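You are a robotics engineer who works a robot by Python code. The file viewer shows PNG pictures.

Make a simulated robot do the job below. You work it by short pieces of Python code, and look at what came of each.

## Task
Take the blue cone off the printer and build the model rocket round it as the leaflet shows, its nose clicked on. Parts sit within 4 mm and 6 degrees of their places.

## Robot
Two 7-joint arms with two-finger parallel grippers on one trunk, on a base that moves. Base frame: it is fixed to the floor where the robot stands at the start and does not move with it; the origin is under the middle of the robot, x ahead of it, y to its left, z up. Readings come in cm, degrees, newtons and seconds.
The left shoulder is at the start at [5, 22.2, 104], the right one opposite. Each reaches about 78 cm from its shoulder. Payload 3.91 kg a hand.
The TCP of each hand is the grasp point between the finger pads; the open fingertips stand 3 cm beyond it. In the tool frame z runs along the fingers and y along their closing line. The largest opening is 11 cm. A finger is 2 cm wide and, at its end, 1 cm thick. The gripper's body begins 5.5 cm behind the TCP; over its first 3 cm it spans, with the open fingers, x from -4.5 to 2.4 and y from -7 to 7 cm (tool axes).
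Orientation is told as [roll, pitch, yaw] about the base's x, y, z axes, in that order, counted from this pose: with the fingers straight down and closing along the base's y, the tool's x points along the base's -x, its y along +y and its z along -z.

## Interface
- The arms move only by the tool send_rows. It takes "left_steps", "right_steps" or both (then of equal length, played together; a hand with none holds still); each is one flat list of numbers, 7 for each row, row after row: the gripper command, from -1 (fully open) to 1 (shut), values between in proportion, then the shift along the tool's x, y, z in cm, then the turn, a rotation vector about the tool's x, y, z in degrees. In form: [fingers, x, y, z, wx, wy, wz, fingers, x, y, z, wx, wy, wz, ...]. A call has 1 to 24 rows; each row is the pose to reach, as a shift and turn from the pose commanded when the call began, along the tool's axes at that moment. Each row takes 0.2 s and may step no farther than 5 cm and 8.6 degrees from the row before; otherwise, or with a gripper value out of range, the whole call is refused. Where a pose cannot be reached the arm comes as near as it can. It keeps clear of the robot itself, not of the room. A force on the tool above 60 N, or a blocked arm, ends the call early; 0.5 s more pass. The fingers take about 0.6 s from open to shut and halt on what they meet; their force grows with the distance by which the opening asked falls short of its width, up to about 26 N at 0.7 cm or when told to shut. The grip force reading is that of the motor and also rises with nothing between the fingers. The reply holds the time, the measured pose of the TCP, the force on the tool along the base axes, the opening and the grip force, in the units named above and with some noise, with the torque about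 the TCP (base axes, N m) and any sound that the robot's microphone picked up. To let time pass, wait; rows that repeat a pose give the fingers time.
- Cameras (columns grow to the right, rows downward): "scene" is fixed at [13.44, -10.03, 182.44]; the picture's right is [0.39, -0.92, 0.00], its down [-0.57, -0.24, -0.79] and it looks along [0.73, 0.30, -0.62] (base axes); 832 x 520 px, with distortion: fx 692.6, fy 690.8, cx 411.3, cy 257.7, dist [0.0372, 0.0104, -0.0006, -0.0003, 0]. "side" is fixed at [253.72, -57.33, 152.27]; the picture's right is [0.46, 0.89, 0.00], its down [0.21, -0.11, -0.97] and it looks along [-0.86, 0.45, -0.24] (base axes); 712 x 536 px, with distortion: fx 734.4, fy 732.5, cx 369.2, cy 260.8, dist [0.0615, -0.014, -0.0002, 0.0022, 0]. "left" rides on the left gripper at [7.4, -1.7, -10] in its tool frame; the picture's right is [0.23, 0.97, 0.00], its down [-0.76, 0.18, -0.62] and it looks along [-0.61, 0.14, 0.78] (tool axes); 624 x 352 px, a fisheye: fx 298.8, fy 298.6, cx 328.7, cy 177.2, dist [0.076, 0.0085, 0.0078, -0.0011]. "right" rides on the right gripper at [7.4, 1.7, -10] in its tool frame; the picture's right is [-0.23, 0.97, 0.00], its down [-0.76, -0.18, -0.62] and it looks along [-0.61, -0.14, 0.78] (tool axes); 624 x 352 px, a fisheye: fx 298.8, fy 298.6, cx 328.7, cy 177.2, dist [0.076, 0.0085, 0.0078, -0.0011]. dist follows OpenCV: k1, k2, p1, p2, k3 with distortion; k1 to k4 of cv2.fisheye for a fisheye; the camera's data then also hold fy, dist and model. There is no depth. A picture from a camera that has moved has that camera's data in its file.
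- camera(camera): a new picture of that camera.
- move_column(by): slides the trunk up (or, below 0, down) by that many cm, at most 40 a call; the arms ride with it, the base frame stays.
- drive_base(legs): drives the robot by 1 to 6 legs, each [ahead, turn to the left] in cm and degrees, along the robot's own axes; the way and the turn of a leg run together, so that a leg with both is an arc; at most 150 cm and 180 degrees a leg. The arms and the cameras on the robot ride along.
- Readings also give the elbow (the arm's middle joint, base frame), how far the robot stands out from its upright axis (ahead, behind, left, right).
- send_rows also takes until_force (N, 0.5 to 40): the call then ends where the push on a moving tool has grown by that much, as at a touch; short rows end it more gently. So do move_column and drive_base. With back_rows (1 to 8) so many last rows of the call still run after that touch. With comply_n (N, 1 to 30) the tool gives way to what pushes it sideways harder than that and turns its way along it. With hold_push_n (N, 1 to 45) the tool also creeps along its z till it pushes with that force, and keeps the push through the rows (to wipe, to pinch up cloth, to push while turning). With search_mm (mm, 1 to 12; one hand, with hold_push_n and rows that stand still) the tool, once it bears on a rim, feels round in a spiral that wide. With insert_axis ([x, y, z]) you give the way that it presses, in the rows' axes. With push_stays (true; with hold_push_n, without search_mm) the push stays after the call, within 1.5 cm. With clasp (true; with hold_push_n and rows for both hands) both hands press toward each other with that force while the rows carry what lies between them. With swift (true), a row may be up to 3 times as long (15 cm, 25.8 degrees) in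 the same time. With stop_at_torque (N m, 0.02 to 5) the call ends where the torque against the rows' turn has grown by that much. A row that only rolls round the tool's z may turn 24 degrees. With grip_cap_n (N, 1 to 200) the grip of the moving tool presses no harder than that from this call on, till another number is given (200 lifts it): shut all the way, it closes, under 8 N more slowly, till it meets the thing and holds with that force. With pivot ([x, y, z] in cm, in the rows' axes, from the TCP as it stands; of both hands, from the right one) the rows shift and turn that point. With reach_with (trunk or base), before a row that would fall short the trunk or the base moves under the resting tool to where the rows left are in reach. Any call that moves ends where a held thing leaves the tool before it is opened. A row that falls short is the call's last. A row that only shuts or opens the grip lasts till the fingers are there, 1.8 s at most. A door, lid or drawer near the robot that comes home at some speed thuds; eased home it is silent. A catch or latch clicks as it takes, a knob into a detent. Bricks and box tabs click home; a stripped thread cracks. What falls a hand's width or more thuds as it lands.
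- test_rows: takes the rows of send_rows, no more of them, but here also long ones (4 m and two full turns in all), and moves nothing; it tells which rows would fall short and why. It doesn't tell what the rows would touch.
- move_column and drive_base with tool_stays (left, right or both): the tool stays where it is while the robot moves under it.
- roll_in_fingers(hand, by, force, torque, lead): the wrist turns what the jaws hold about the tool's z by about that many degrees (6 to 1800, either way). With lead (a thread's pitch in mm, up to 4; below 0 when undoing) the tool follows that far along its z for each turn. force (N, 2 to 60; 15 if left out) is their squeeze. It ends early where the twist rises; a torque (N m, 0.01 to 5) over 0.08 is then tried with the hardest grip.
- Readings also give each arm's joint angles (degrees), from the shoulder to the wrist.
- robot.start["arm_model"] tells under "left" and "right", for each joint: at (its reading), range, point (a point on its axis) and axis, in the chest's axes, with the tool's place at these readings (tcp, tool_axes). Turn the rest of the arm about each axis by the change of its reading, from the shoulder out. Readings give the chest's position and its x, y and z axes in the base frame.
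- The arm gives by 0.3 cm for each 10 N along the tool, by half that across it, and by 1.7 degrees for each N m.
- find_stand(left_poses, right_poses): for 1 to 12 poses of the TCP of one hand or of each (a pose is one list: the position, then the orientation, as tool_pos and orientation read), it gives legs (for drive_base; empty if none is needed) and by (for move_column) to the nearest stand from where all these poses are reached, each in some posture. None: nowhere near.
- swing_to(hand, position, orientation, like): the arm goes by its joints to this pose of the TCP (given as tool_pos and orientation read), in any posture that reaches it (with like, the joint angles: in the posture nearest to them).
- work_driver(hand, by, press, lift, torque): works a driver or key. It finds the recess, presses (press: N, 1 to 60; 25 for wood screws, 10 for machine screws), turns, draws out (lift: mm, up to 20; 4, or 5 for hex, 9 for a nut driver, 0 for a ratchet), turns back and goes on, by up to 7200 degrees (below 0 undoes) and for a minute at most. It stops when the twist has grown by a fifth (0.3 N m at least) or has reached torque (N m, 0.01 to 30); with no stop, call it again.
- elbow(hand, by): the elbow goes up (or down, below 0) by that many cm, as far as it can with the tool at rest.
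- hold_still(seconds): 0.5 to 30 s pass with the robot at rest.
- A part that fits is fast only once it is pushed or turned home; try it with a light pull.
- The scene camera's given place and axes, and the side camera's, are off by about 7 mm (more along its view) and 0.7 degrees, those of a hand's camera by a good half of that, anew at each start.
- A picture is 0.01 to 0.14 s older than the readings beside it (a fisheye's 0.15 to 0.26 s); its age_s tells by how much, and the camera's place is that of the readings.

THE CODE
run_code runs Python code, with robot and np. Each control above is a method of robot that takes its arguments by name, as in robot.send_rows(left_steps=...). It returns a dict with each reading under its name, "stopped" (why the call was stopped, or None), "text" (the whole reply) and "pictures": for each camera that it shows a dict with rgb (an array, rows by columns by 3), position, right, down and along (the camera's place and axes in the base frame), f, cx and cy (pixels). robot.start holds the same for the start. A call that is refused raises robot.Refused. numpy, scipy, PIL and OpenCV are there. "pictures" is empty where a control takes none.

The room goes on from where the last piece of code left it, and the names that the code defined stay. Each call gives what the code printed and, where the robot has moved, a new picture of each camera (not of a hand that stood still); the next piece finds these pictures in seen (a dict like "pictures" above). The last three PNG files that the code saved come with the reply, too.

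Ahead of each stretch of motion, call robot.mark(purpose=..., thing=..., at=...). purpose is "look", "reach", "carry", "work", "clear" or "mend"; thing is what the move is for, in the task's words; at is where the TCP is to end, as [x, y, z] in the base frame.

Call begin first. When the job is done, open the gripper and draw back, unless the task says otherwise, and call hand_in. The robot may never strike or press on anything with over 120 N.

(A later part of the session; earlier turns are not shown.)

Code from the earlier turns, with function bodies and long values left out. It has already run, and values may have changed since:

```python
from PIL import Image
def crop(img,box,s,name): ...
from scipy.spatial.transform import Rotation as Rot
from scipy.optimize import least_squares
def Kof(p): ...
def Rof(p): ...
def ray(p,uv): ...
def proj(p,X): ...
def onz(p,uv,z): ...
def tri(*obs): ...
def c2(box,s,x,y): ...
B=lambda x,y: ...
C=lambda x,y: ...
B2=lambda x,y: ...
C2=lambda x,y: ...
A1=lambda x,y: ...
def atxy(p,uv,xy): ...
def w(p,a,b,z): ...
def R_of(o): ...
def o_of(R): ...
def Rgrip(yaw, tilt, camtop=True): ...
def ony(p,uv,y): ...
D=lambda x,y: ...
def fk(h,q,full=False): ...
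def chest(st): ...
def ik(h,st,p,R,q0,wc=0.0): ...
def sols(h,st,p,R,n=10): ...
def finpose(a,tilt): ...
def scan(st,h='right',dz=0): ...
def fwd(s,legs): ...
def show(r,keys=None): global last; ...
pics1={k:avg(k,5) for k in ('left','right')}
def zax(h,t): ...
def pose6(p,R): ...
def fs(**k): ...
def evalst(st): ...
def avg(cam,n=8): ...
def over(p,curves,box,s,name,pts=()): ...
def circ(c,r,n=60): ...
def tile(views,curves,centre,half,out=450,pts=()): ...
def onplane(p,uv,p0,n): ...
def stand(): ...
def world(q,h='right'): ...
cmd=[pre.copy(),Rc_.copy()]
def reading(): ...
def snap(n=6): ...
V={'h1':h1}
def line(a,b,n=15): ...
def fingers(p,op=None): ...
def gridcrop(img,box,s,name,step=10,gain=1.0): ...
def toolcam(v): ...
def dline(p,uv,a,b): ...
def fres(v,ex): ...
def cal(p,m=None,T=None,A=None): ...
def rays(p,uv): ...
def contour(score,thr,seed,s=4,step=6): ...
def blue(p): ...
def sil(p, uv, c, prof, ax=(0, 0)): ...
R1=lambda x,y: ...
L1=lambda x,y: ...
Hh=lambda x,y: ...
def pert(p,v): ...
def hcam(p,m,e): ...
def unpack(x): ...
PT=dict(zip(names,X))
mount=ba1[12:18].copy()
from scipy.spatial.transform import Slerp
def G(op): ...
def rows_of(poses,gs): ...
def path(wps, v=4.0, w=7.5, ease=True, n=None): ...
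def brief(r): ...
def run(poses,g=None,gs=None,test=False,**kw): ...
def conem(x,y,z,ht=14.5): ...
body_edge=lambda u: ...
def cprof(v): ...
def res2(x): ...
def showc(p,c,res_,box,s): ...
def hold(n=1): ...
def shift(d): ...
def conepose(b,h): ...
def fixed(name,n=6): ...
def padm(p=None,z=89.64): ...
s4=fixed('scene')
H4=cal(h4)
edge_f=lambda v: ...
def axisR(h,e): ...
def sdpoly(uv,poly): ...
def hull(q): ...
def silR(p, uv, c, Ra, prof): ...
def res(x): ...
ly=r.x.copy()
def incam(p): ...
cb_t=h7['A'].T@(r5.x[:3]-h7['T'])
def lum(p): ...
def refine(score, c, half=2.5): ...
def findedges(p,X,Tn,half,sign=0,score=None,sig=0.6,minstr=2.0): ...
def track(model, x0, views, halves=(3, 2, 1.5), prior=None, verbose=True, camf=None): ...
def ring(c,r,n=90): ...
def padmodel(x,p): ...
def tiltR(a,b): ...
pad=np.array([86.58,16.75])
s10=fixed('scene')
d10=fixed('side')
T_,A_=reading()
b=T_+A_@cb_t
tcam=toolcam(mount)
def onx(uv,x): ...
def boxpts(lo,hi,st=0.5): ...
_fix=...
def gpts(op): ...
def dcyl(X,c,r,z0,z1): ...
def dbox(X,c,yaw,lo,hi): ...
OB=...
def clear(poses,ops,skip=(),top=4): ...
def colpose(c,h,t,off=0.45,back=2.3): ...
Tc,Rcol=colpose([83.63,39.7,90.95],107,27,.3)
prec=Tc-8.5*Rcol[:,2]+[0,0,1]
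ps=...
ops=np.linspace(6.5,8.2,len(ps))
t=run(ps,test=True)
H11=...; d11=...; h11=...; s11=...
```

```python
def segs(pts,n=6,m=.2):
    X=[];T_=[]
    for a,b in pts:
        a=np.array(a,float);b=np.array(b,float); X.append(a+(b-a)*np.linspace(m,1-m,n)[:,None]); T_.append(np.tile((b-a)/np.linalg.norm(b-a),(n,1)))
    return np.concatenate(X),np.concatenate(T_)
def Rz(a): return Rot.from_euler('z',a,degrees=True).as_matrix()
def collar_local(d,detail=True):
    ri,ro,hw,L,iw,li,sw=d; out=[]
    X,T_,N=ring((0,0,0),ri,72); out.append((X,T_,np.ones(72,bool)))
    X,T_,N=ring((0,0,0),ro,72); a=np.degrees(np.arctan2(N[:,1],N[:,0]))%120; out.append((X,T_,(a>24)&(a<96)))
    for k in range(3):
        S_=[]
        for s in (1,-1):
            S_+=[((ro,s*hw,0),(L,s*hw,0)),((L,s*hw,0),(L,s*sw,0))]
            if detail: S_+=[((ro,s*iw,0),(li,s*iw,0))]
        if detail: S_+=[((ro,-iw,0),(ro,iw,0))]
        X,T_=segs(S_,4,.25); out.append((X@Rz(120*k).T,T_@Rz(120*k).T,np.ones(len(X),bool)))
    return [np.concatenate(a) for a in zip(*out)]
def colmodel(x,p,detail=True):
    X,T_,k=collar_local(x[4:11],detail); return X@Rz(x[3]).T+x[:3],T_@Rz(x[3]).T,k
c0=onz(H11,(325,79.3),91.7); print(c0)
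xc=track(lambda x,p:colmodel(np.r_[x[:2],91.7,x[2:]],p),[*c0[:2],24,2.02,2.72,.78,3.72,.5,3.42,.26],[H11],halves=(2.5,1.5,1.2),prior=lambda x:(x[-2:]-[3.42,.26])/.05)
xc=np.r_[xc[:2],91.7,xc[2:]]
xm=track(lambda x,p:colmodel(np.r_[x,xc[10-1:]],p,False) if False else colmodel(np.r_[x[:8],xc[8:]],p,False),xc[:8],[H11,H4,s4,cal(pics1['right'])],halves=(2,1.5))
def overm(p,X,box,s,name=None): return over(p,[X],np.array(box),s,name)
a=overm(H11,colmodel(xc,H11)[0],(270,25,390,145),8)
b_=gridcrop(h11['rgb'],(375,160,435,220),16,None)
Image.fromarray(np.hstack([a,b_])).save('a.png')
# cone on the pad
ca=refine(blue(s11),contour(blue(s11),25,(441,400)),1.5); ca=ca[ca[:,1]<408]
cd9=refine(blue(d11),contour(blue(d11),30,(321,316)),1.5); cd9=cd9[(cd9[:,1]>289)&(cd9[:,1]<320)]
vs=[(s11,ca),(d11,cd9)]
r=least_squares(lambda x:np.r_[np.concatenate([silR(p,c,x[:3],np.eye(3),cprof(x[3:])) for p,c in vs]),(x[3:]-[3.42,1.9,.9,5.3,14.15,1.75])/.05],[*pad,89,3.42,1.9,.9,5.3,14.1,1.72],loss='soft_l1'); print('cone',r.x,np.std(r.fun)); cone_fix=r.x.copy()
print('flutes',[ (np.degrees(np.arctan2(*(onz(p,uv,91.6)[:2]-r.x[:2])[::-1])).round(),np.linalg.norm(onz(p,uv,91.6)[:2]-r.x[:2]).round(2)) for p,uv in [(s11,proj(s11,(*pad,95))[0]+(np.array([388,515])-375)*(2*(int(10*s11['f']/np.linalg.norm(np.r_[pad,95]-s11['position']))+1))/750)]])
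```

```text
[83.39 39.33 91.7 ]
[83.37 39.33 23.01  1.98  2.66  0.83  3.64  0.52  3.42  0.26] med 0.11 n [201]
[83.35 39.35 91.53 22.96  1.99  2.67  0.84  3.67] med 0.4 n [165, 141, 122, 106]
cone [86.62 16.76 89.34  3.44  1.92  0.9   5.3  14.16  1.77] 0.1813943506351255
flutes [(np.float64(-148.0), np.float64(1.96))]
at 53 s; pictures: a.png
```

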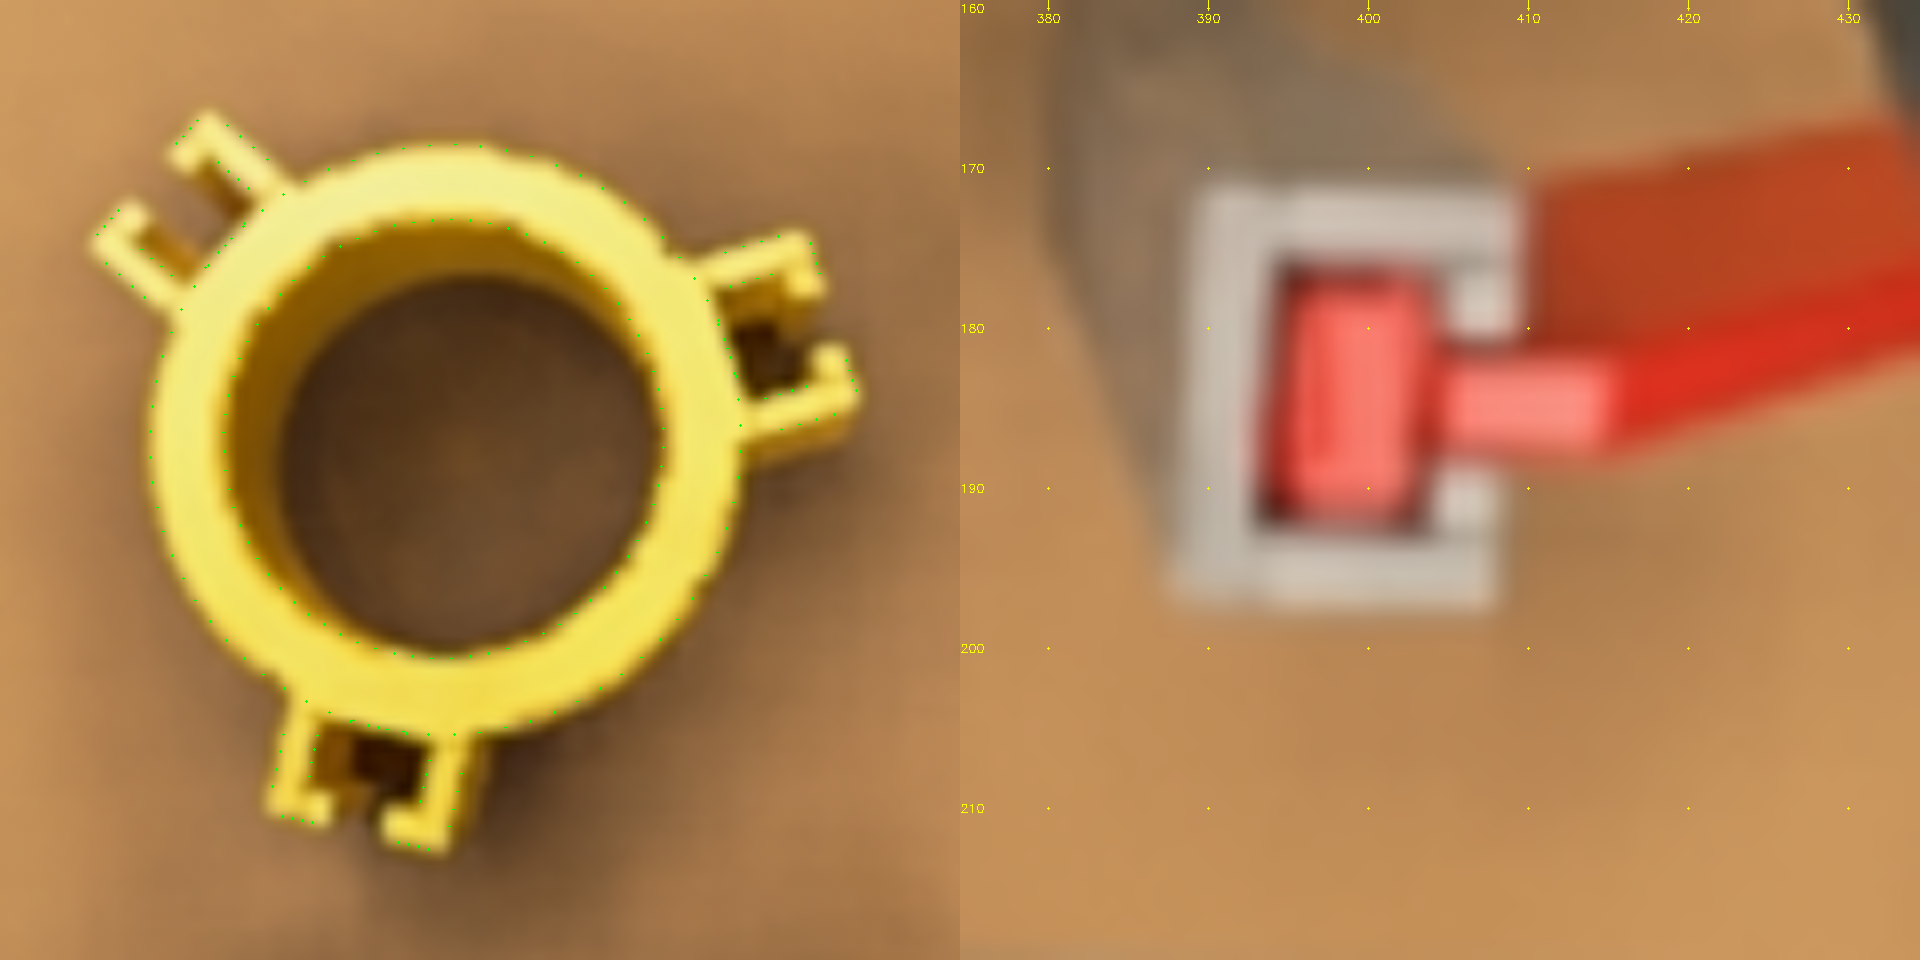

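```python
def tubemodel(x,p):
    a=ring(x[:3],x[3],90);b=ring(x[:3],x[4],90); return np.r_[a[0],b[0]],np.r_[a[1],b[1]],np.ones(180,bool)
t0_=onz(H11,(498,49),99.65); print(t0_)
xt=track(lambda x,p:tubemodel(np.r_[x[:2],99.65,x[2:]],p),[*t0_[:2],2.38,2.0],[H11],halves=(3,2))
def postmodel(x,p):
    a,b=x[4],x[5]; X,T_=segs([((-a,-b,0),(a,-b,0)),((-a,b,0),(a,b,0)),((-a,-b,0),(-a,b,0)),((a,-b,0),(a,-.3,0)),((a,.3,0),(a,b,0))],5)
    return X@Rz(x[3]).T+x[:3],T_@Rz(x[3]).T,np.ones(len(X),bool)
xps=[]
for uv in ((280,179.5),(398.5,184)):
    t0_=onz(H11,uv,95.35); xps.append(track(lambda x,p:postmodel(np.r_[x[:2],95.35,x[2:]],p),[*t0_[:2],4.7,.6,.8],[H11],halves=(2,1.5)))
for k,uv in {'bA':(262.5,214),'bC':(262.5,1),'bD':(575,20),'nose':(597,101)}.items(): print(k,onz(H11,uv,96.6 if k=='nose' else 88.46),PT.get(k))
PT0={k:v.copy() for k,v in PT.items()}
PT['tube'][:2]=xt[:2]; PT['p1'][:2]=xps[0][:2]; PT['p2'][:2]=xps[1][:2]; PT['p3'][:2]=2*xps[1][:2]-xps[0][:2]
for h in (107,110,113):
    for off in (.3,.45): print(h,off,clear([colpose([*xc[:2],90.85],h,27,off)],7.6))
```

```text
[92.15 41.03 99.65]
[92.26 41.12  2.32  1.97] med 0.1 n [165]
[82.9  33.73  9.67 -0.81 -0.27] med 0.12 n [15]
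[88.98 33.12  4.96  0.63  0.83] med 0.11 n [25]
bA [78.39 27.32 88.46] [78.75 27.55 88.46]
bC [76.99 46.11 88.46] [77.15 46.42 88.46]
bD [104.76  48.51  88.46] None
nose [100.96  40.21  96.6 ] [101.23  40.55  96.59]
107 0.3 [(0.75, ('body', 'tube'), 0), (0.96, ('block', 'p1'), 0), (0.98, ('block', 'p2'), 0), (1.01, ('fR', 'tube'), 0)]
107 0.45 [(0.6, ('body', 'tube'), 0), (0.84, ('block', 'p2'), 0), (0.86, ('fR', 'tube'), 0), (1.01, ('block', 'p1'), 0)]
110 0.3 [(0.64, ('block', 'p2'), 0), (0.65, ('body', 'tube'), 0), (0.92, ('fL', 'p1'), 0), (0.92, ('fR', 'tube'), 0)]
110 0.45 [(0.5, ('body', 'tube'), 0), (0.52, ('block', 'p2'), 0), (0.78, ('fR', 'tube'), 0), (0.82, ('fL', 'p1'), 0)]
113 0.3 [(0.38, ('block', 'p2'), 0), (0.56, ('body', 'tube'), 0), (0.68, ('fL', 'p1'), 0), (0.77, ('fR', 'tube'), 0)]
113 0.45 [(0.32, ('block', 'p2'), 0), (0.41, ('body', 'tube'), 0), (0.58, ('fL', 'p1'), 0), (0.62, ('fR', 'tube'), 0)]
at 53 s; pictures: none, as the robot has not moved
```

```python
PT['p1'][:2]=xps[1][:2]-[7.47,.62]; PT['p3'][:2]=xps[1][:2]+[7.47,.62]; PT['nose'][:2]=[100.96,40.21]
Tc,Rcol=colpose([*xc[:2],90.8],108.5,27,.38)
ps1=path([(Tc-3*Rcol[:,2]+[0,0,.3],Rcol)],v=2.5); print(clear(ps1+[(Tc,Rcol)],7.6))
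r=run(ps1,g=G(7.6))
h12=snap(); V['h12']=h12; H12=cal(h12)
x12=track(lambda x,p:colmodel(np.r_[x[:2],91.6,x[2],xm[4:8],xc[8:]],p,False),[*xc[:2],23],[H12],halves=(4,2,1.5))
overm(H12,colmodel(np.r_[x12[:2],91.6,x12[2],xm[4:8],xc[8:]],H12)[0],(200,20,520,260),4,'a.png')
```

```text
[(0.61, ('body', 'tube'), 4), (0.71, ('block', 'p2'), 4), (0.9, ('fR', 'tube'), 4), (1.21, ('body', 'p1'), 4)]
t: 54.9
right_tool_pos: [84.57, 37.25, 95.89]
right_orientation: [0.3, 27.3, -71.1]
right_wrist_force: [-0.4, 0.3, 0.3]
right_torque: [0.0, 0.03, 0.03]
right_opening: 7.6
right_grip_force: 0.0
right_joint angles: [70.5, 34.5, -59.0, 56.3, -128.8, 73.4, 32.2]
right_elbow: [107.82, 8.93, 110.33]
right joints allow a turn about the tool's z of: [150.0, -210.0]
chest position: [92.98, -36.26, 117.73]
err [0.08 0.08 0.07] [ 0.37 -0.16  0.26]
[83.52 39.53 23.15] med 0.2 n [162]
at 55 s; pictures: scene, right, side, a.png
```

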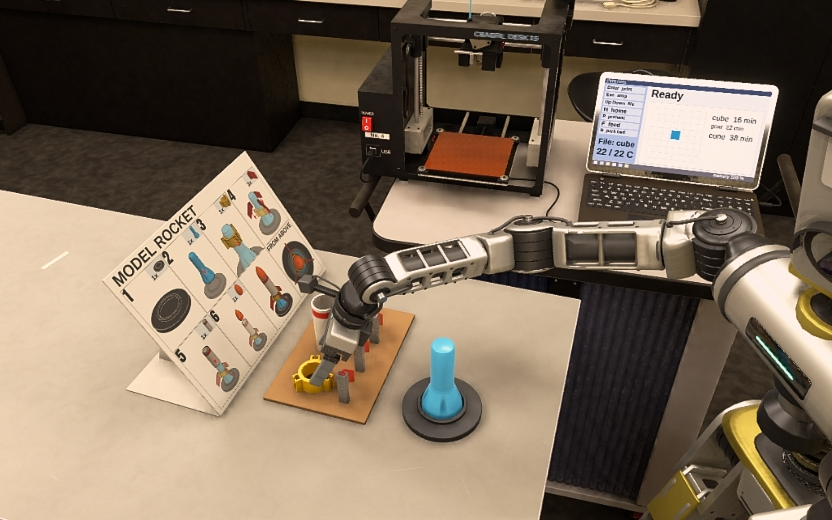

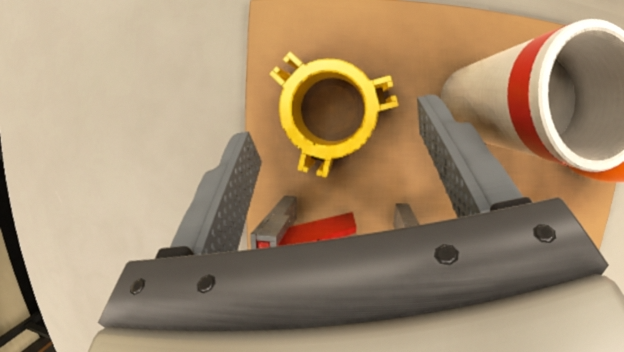

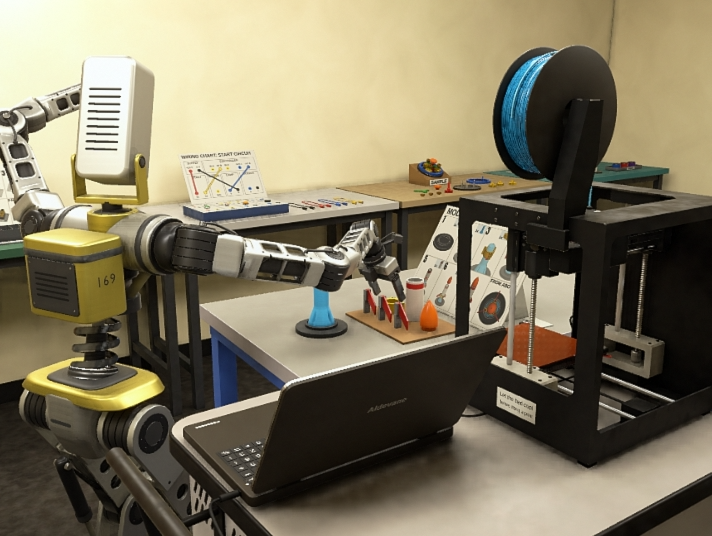

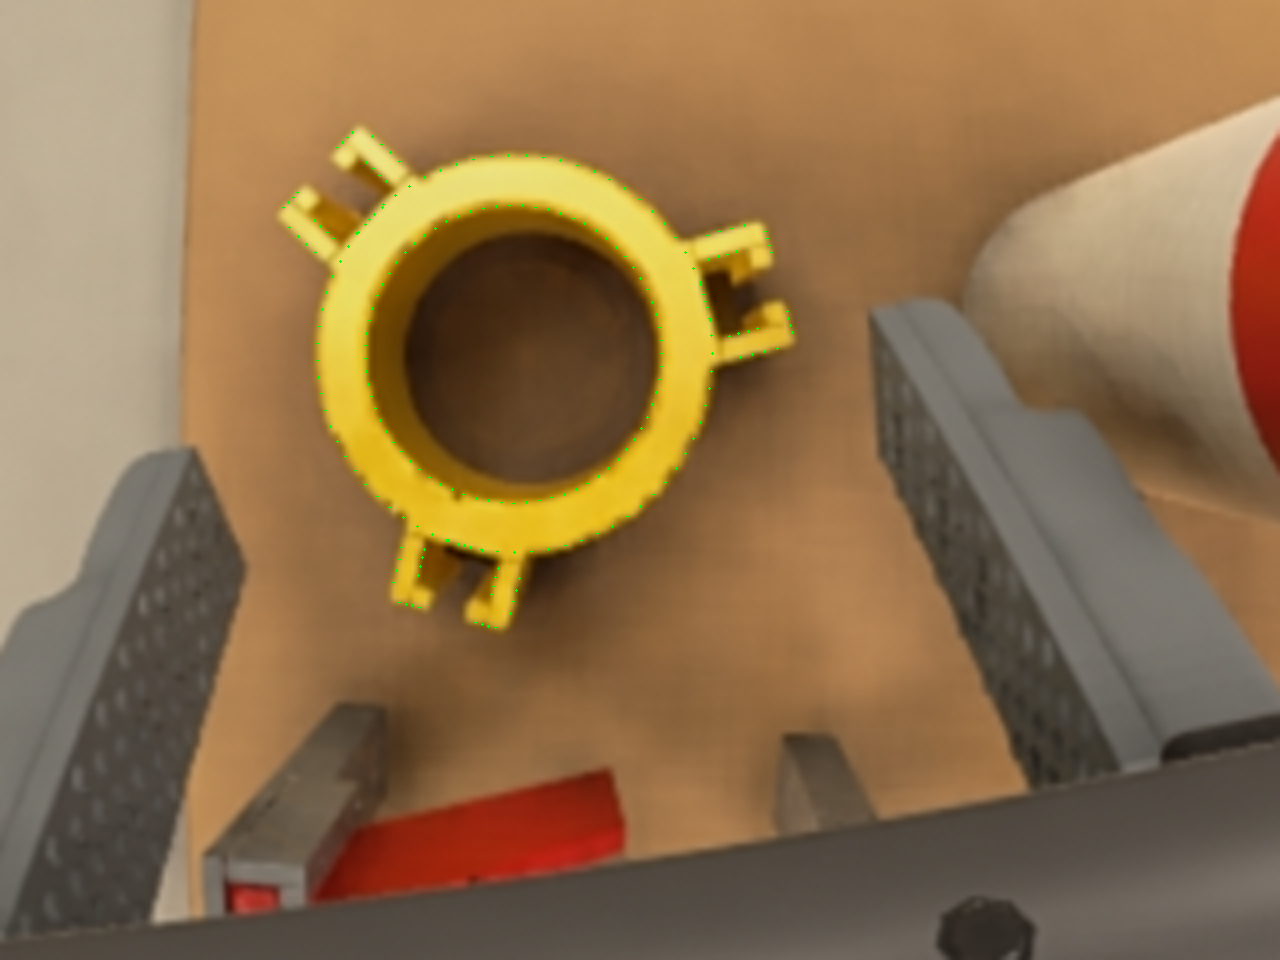

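```python
brief(robot.hold_still(seconds=0.5))
h13=snap(); V['h13']=h13; H13=cal(h13); print(h13['age_s'],h12['age_s'])
x13=track(lambda x,p:colmodel(np.r_[x[:2],91.6,x[2],xm[4:8],xc[8:]],p,False),x12,[H13],halves=(4,2,1.5))
Hc=cal(h13,None,*cmd); track(lambda x,p:colmodel(np.r_[x[:2],91.6,x[2],xm[4:8],xc[8:]],p,False),x12,[Hc],halves=(4,2,1.5))
print(reading()[0]-cmd[0])
a=np.hstack([gridcrop(h['rgb'],(220,40,450,200),3,None,step=20) for h in (h12,h13)]); Image.fromarray(a).save('a.png')
```

```text
t: 55.4
right_tool_pos: [84.54, 37.25, 95.92]
right_orientation: [0.3, 27.3, -71.1]
right_wrist_force: [-0.8, 0.0, -0.7]
right_mean force: [0.2, -0.24, 0.02]
right_torque: [0.02, -0.01, 0.01]
right_opening: 7.6
right_grip_force: 0.0
right_joint angles: [70.5, 34.5, -59.0, 56.3, -128.8, 73.5, 32.2]
right_elbow: [107.82, 8.93, 110.33]
chest position: [92.98, -36.26, 117.73]
0.244 0.236
[83.37 39.48 23.22] med 0.19 n [160]
[83.33 39.37 22.95] med 0.21 n [163]
[0.05 0.08 0.1 ]
at 55 s; pictures: scene, side, a.png
```

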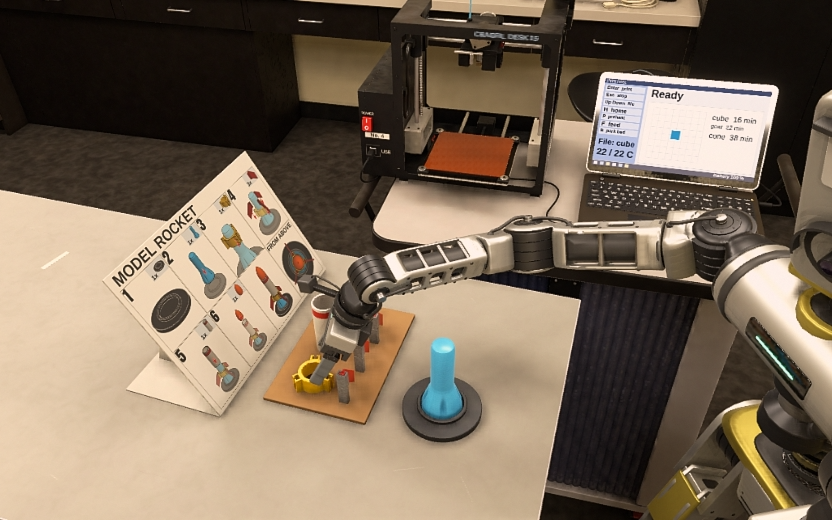

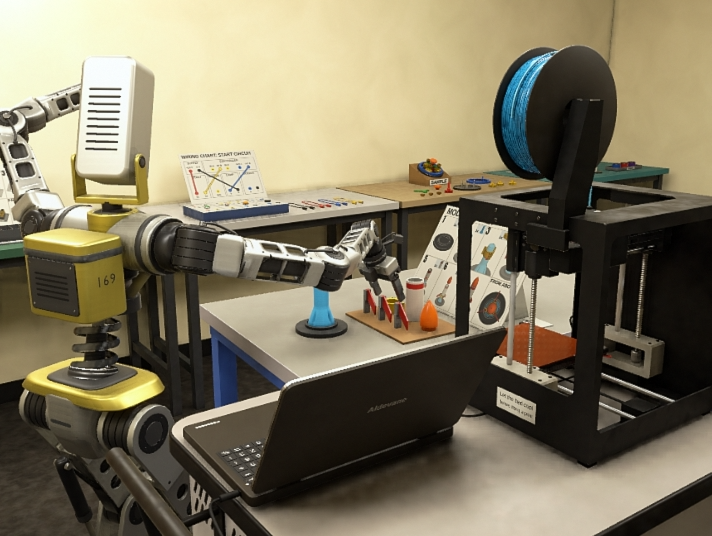

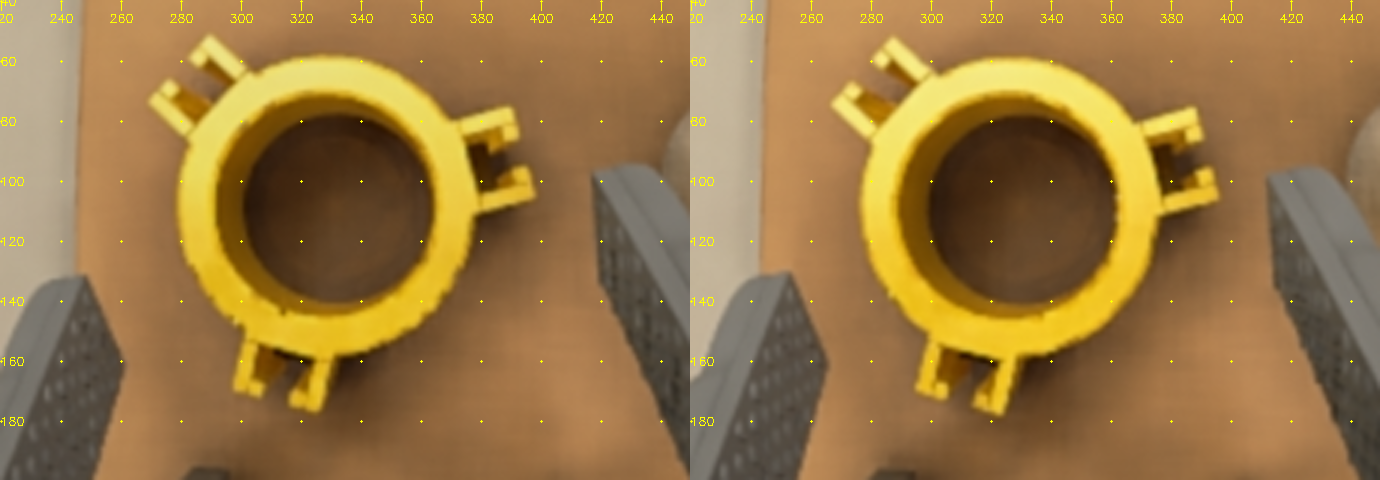

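```python
r=run(path([(Tc,Rcol)],v=.6,ease=False),until_force=4)
if not r['stopped']:
    r=run(hold(1),gs=[1.0])
    h14=snap(); V['h14']=h14; H14=cal(h14)
    x14=track(lambda x,p:colmodel(np.r_[x[:2],91.6,x[2],xm[4:8],xc[8:]],p,False),[83.33,39.4,20],[H14],halves=(5,3,2,1.5))
    overm(H14,colmodel(np.r_[x14[:2],91.6,x14[2],xm[4:8],xc[8:]],H14)[0],(200,20,520,260),4,'a.png')
```

```text
t: 57.2
right_tool_pos: [84.03, 38.6, 92.91]
right_orientation: [0.3, 27.3, -71.1]
right_wrist_force: [0.5, -0.6, -1.0]
right_torque: [-0.02, -0.01, -0.02]
right_opening: 7.6
right_grip_force: 0.1
right_joint angles: [69.9, 30.6, -59.5, 47.4, -129.1, 68.1, 28.9]
right_elbow: [105.82, 8.6, 109.87]
right joints allow a turn about the tool's z of: [150.0, -200.0]
chest position: [92.98, -36.26, 117.73]
err [-0.03  0.14  0.06] [ 0.37 -0.16  0.26]
t: 58.1
right_tool_pos: [84.08, 38.6, 92.86]
right_orientation: [0.4, 27.3, -71.2]
right_wrist_force: [0.7, -0.1, 0.1]
right_mean force: [-0.14, -0.02, -0.2]
right_torque: [0.02, 0.01, 0.01]
right_opening: 6.33
right_grip_force: 25.9
right_joint angles: [69.8, 30.6, -59.6, 47.5, -129.1, 68.1, 29.0]
right_elbow: [105.84, 8.67, 109.69]
right joints allow a turn about the tool's z of: [150.0, -200.0]
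chest position: [92.98, -36.26, 117.73]
err [0.02 0.14 0.01] [ 0.4  -0.24  0.12]
[83.22 39.55 17.45] med 0.31 n [140]
at 58 s; pictures: scene, right, side, a.png
```

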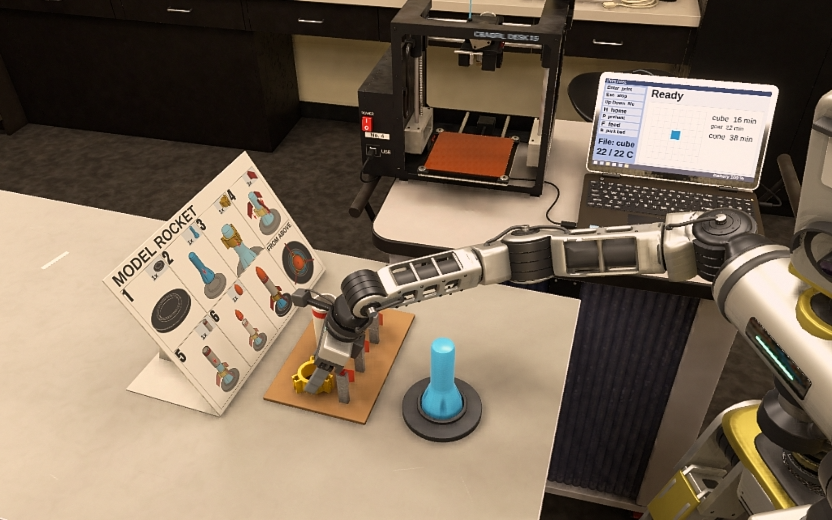

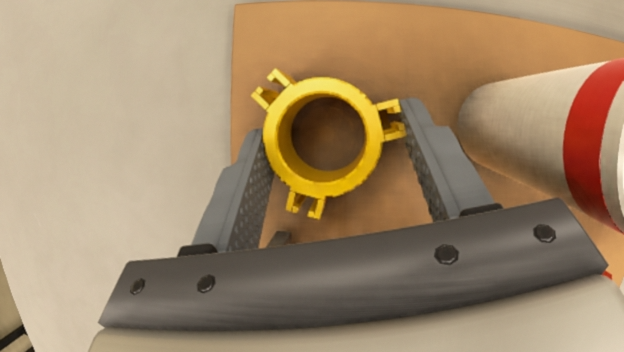

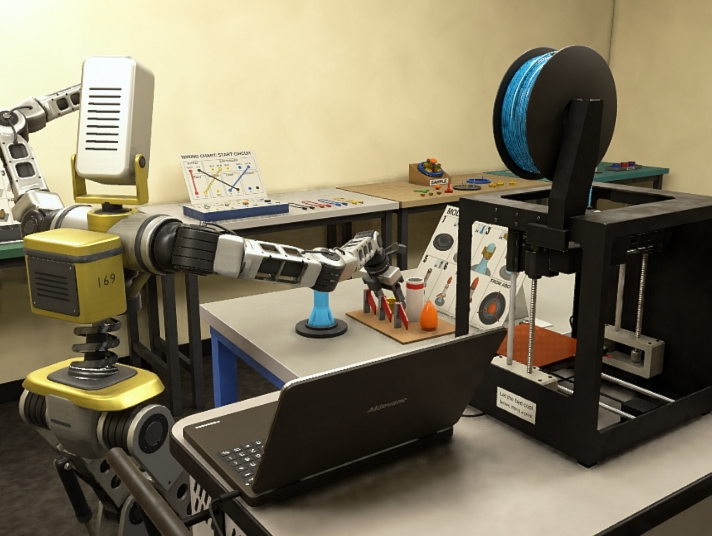

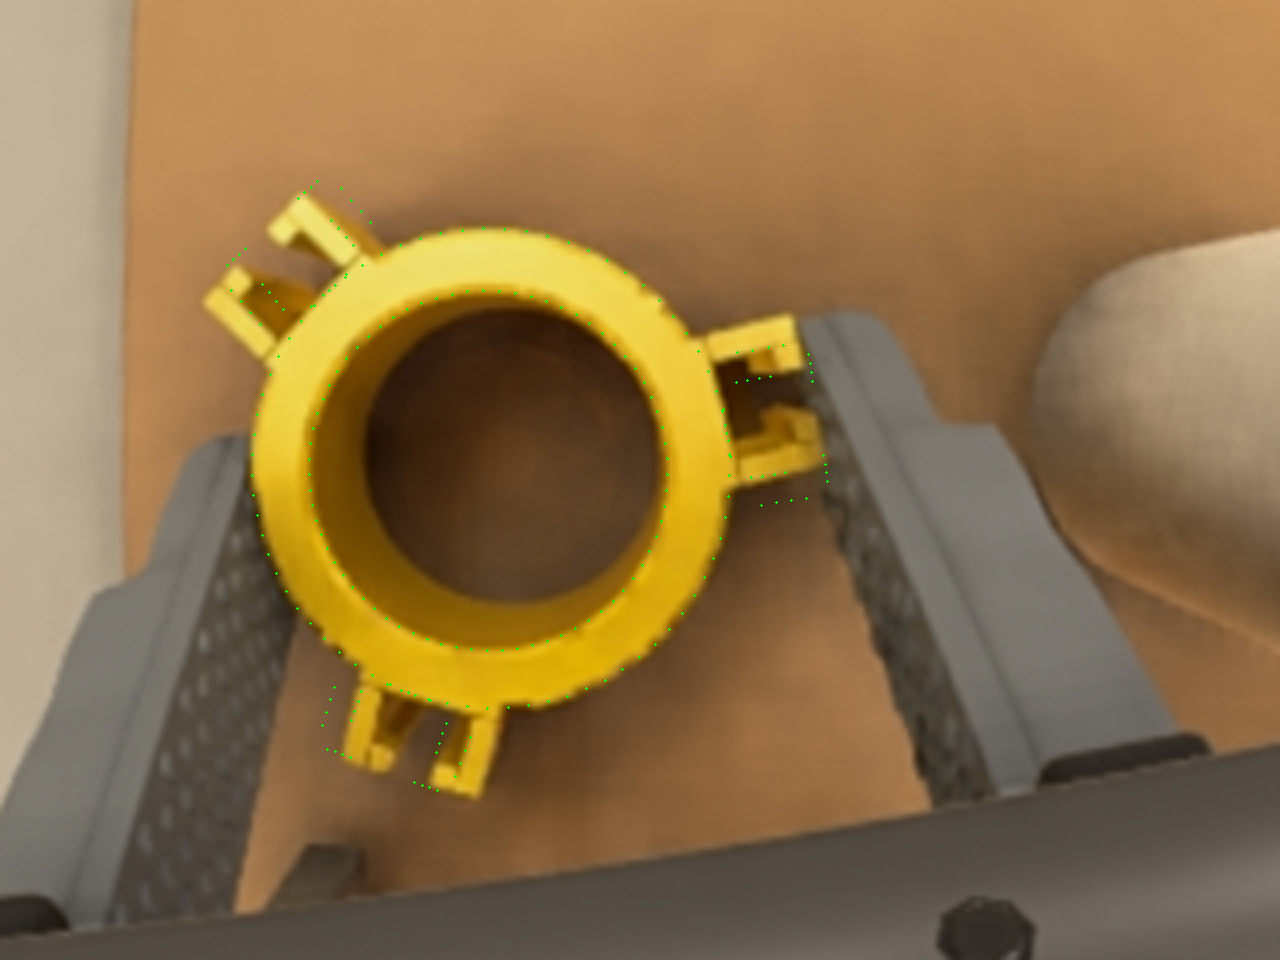

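```python
def colin(x,p,detail=True):
    # full pose: position, yaw, two tilts
    X,T_,k=collar_local(cdim,detail); R=tiltR(x[4],x[5])@Rz(x[3]); return X@R.T+x[:3],T_@R.T,k
cdim=np.r_[xm[4:8],xc[8:]]
x14=track(lambda x,p:colin(np.r_[x,0,0],p),[83.22,39.55,91.6,22.5],[H14],halves=(2.5,1.5,1.2))
col_t=H14['A'].T@(x14[:3]-H14['T']); colR_t=H14['A'].T@Rz(x14[3]); print(col_t)
def held(pt,Rt,target,yaw): R=Rz(yaw)@Rt.T; return np.array(target,float)-R@pt,R
conexy=cone_fix[:2].copy(); ctop=103.5
Th,Rh=held(col_t,colR_t,[*conexy,ctop+1.3+3.2],-6); print(Th,o_of(Rh))
ps=path([shift([-.3,0,4]),shift([-.3,-1.5,10]),(Th+[-1,9,.8],Slerp([0,1],Rot.from_matrix([cmd[1],Rh]))(.55).as_matrix()),(Th,Rh)],v=2.5,w=6)
print(len(ps),clear(ps,6.33),[round(float((p+R@col_t)[2]-3.2),1) for p,R in ps],[round(float((p+R@col_t)[1]),1) for p,R in ps])
t=run(ps+[(Th-[0,0,z],Rh) for z in (4,8,10.5)],test=True)
```

```text
[83.22 39.54 91.53 22.78] med 0.3 n [200]
[ 0.42 -0.53  1.72]
[ 86.93  15.52 109.33] [  0.4   27.3  -99.98]
15 [(0.8, ('body', 'tube'), 0), (1.66, ('fR', 'tube'), 0), (1.69, ('block', 'p2'), 0), (1.89, ('fL', 'p1'), 0)] [89.6, 92.0, 94.5, 96.9, 99.1, 101.0, 102.5, 103.8, 104.8, 105.4, 105.6, 105.6, 105.4, 105.0, 104.8] [39.4, 39.4, 39.1, 38.5, 37.4, 35.8, 33.9, 31.8, 29.6, 27.3, 24.9, 22.5, 20.0, 17.6, 16.8]
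18 every row is in reach
at 58 s; pictures: scene, side
```

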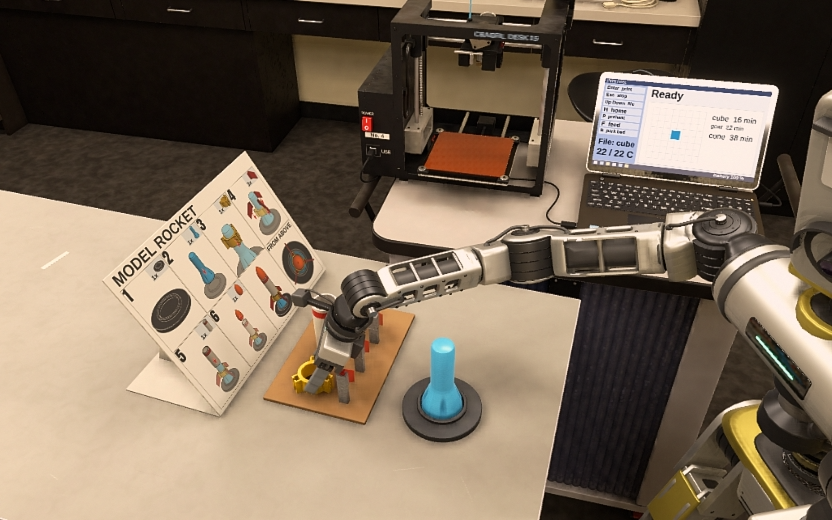

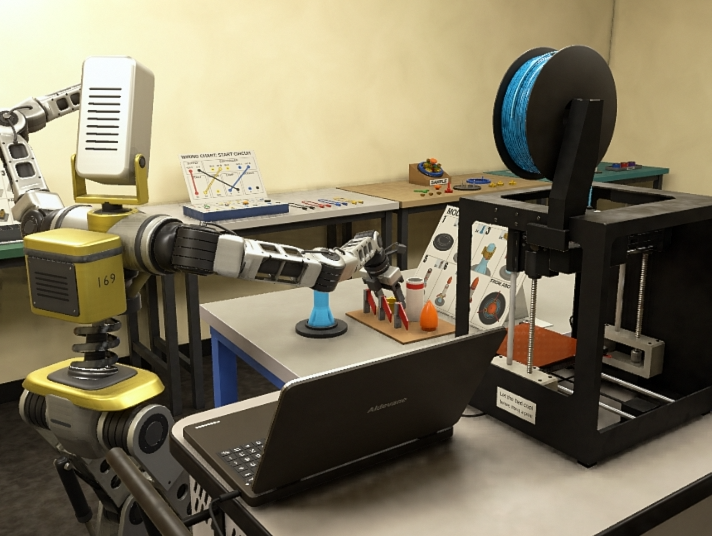

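```python
def settle(ps,n=2): return ps+[ps[-1]]*n
robot.mark(purpose='carry',thing='yellow collar',at=[float(v) for v in Th-[0,0,10.6]])
r=run(settle(ps))
h15=snap(); V['h15']=h15; H15=cal(h15); s15=fixed('scene')
c_=H15['T']+H15['A']@col_t; yw=np.degrees(np.arctan2(*(H15['A']@colR_t)[1::-1,0]))
x15=track(lambda x,p:colin(np.r_[x,0,0],p),[*c_,yw],[H15],halves=(3,1.5,1.2)); print('pred',c_,yw)
over(H15,[colin(np.r_[x15,0,0],H15)[0],circ((*conexy,103.45),1.75)],np.array([230,50,430,240]),6,'a.png')
```

```text
t: 61.6
right_tool_pos: [86.86, 15.49, 109.24]
right_orientation: [0.6, 27.5, -99.8]
right_wrist_force: [0.4, 0.4, -0.9]
right_mean force: [0.07, -0.17, -0.49]
right_torque: [-0.01, 0.02, 0.01]
right_opening: 6.33
right_grip_force: 25.7
right_joint angles: [87.2, 45.1, -70.7, 111.1, -113.8, 114.6, 99.9]
right_elbow: [112.67, 9.71, 117.63]
right joints allow a turn about the tool's z of: [70.0, -270.0]
chest position: [92.95, -36.38, 118.13]
err [-0.07 -0.03 -0.09] [ 0.17 -0.21  0.09]
[ 86.56  16.73 107.91  -5.93] med 0.21 n [191]
pred [ 86.56  16.73 107.91] -5.90748601037734
at 62 s; pictures: scene, right, side, a.png
```

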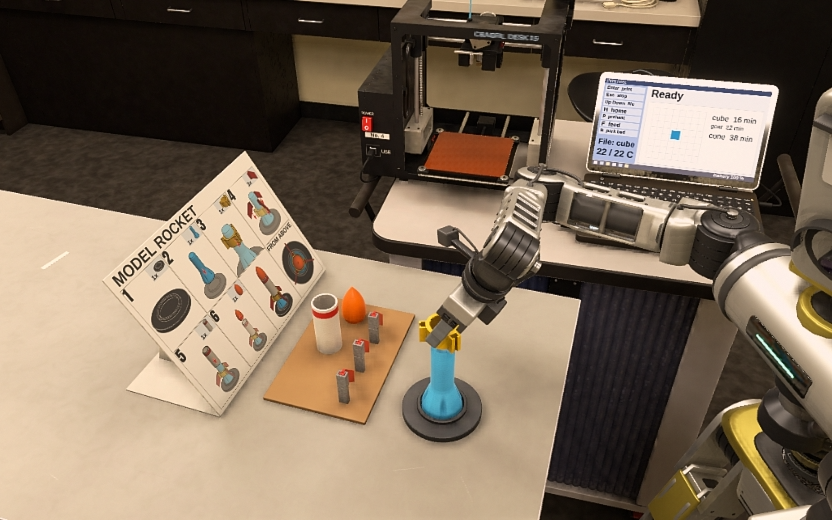

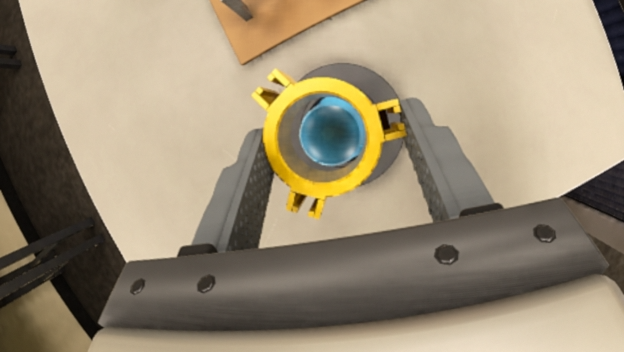

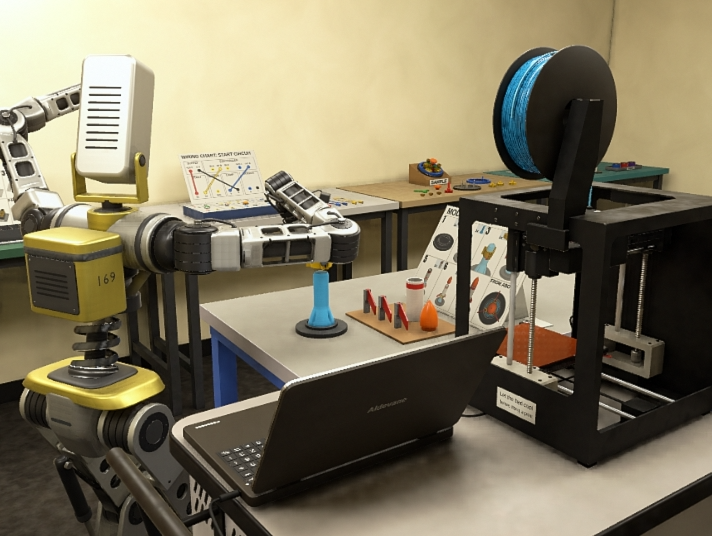

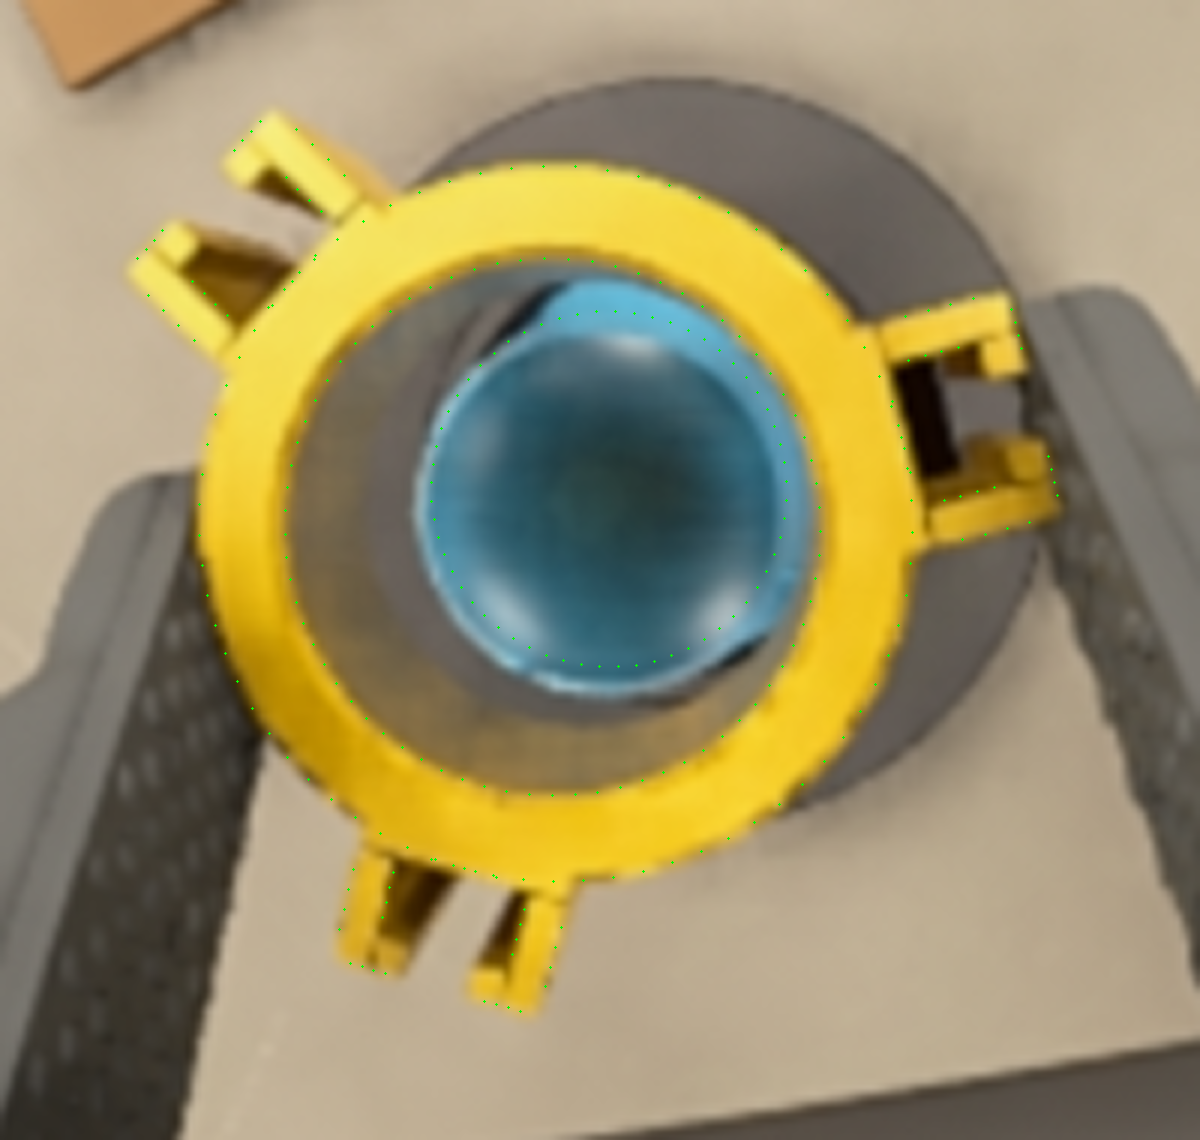

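```python
def ringm(z,r=None,keep=None):
    def m(x,p):
        X,T_,N=ring((x[0],x[1],z),x[2] if r is None else r,90); return X,T_,(np.ones(90,bool) if keep is None else keep(proj(p,X)))
    return m
t0_=onz(H15,(230+600/6-.5,50+510/6-.5),103.45)
xr=track(ringm(103.45),[*t0_[:2],1.74],[H15],halves=(1.5,1.2,1.0))
xpad=track(ringm(88.9,6.89,lambda u:((u[:,1]<95)&(u[:,0]>305)&(u[:,0]<392))|((u[:,1]>150)&(u[:,0]>370)&(u[:,0]<402))),pad,[H15],halves=(5,3,2))
# bottom edge of the bore
xb=track(ringm(x15[2]-3.15,2.0,lambda u:(u[:,0]<325)&(u[:,1]>110)),x15[:2],[H15],halves=(3,2))
over(H15,[circ((*xr[:2],103.45),xr[2]),circ((*xpad,88.9),6.89),circ((*xb,x15[2]-3.15),2.0)],np.array([260,55,420,200]),7,'a.png')
print('cone top - collar',xr[:2]-x15[:2])
```

```text
[86.43 16.59  1.79] med 0.27 n [71]
[86.27 16.54] med 0.28 n [31]
[86.46 16.72] med 0.19 n [31]
cone top - collar [-0.13 -0.14]
at 62 s; pictures: a.png
```

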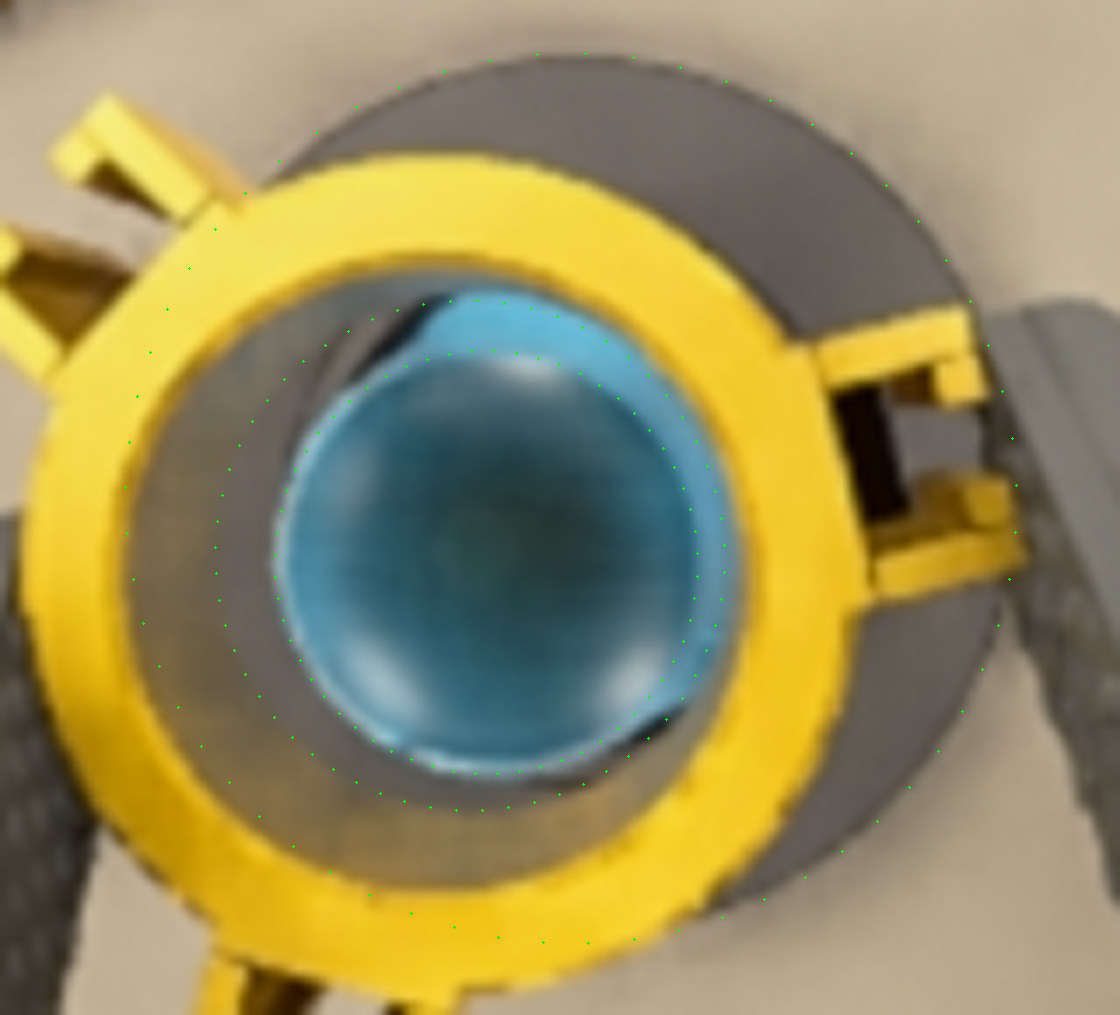

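```python
dx,dy=-.09,-.13
zs=[.4,.8]+list(np.arange(1.3,9.9,.5))+[10.1,10.35,10.6,10.85]
print(len(zs),clear([shift([dx,dy,-10.85])],6.33))
r=run([shift([dx*min(1,z/.8),dy*min(1,z/.8),-z]) for z in zs],until_force=3.5)
T_,A_=reading(); print('collar top',T_+A_@col_t)
```

```text
24 [(0.7, ('fL', 'cone'), 0), (0.77, ('body', 'cone'), 0), (1.71, ('fR', 'cone'), 0), (4.0, ('block', 'cone'), 0)]
t: 66.9
right_tool_pos: [87.03, 15.41, 98.28]
right_orientation: [0.6, 27.5, -99.8]
right_wrist_force: [0.0, -0.5, -0.4]
right_torque: [0.0, -0.02, -0.01]
right_opening: 6.33
right_grip_force: 25.9
right_joint angles: [86.5, 47.6, -90.5, 113.2, -119.2, 97.6, 108.0]
right_elbow: [114.01, 9.56, 116.2]
right joints allow a turn about the tool's z of: [80.0, -290.0]
chest position: [93.06, -36.29, 117.71]
err [ 0.19  0.02 -0.2 ] [ 0.17 -0.21  0.09]
collar top [86.73 16.65 96.95]
at 67 s; pictures: scene, right, side
```

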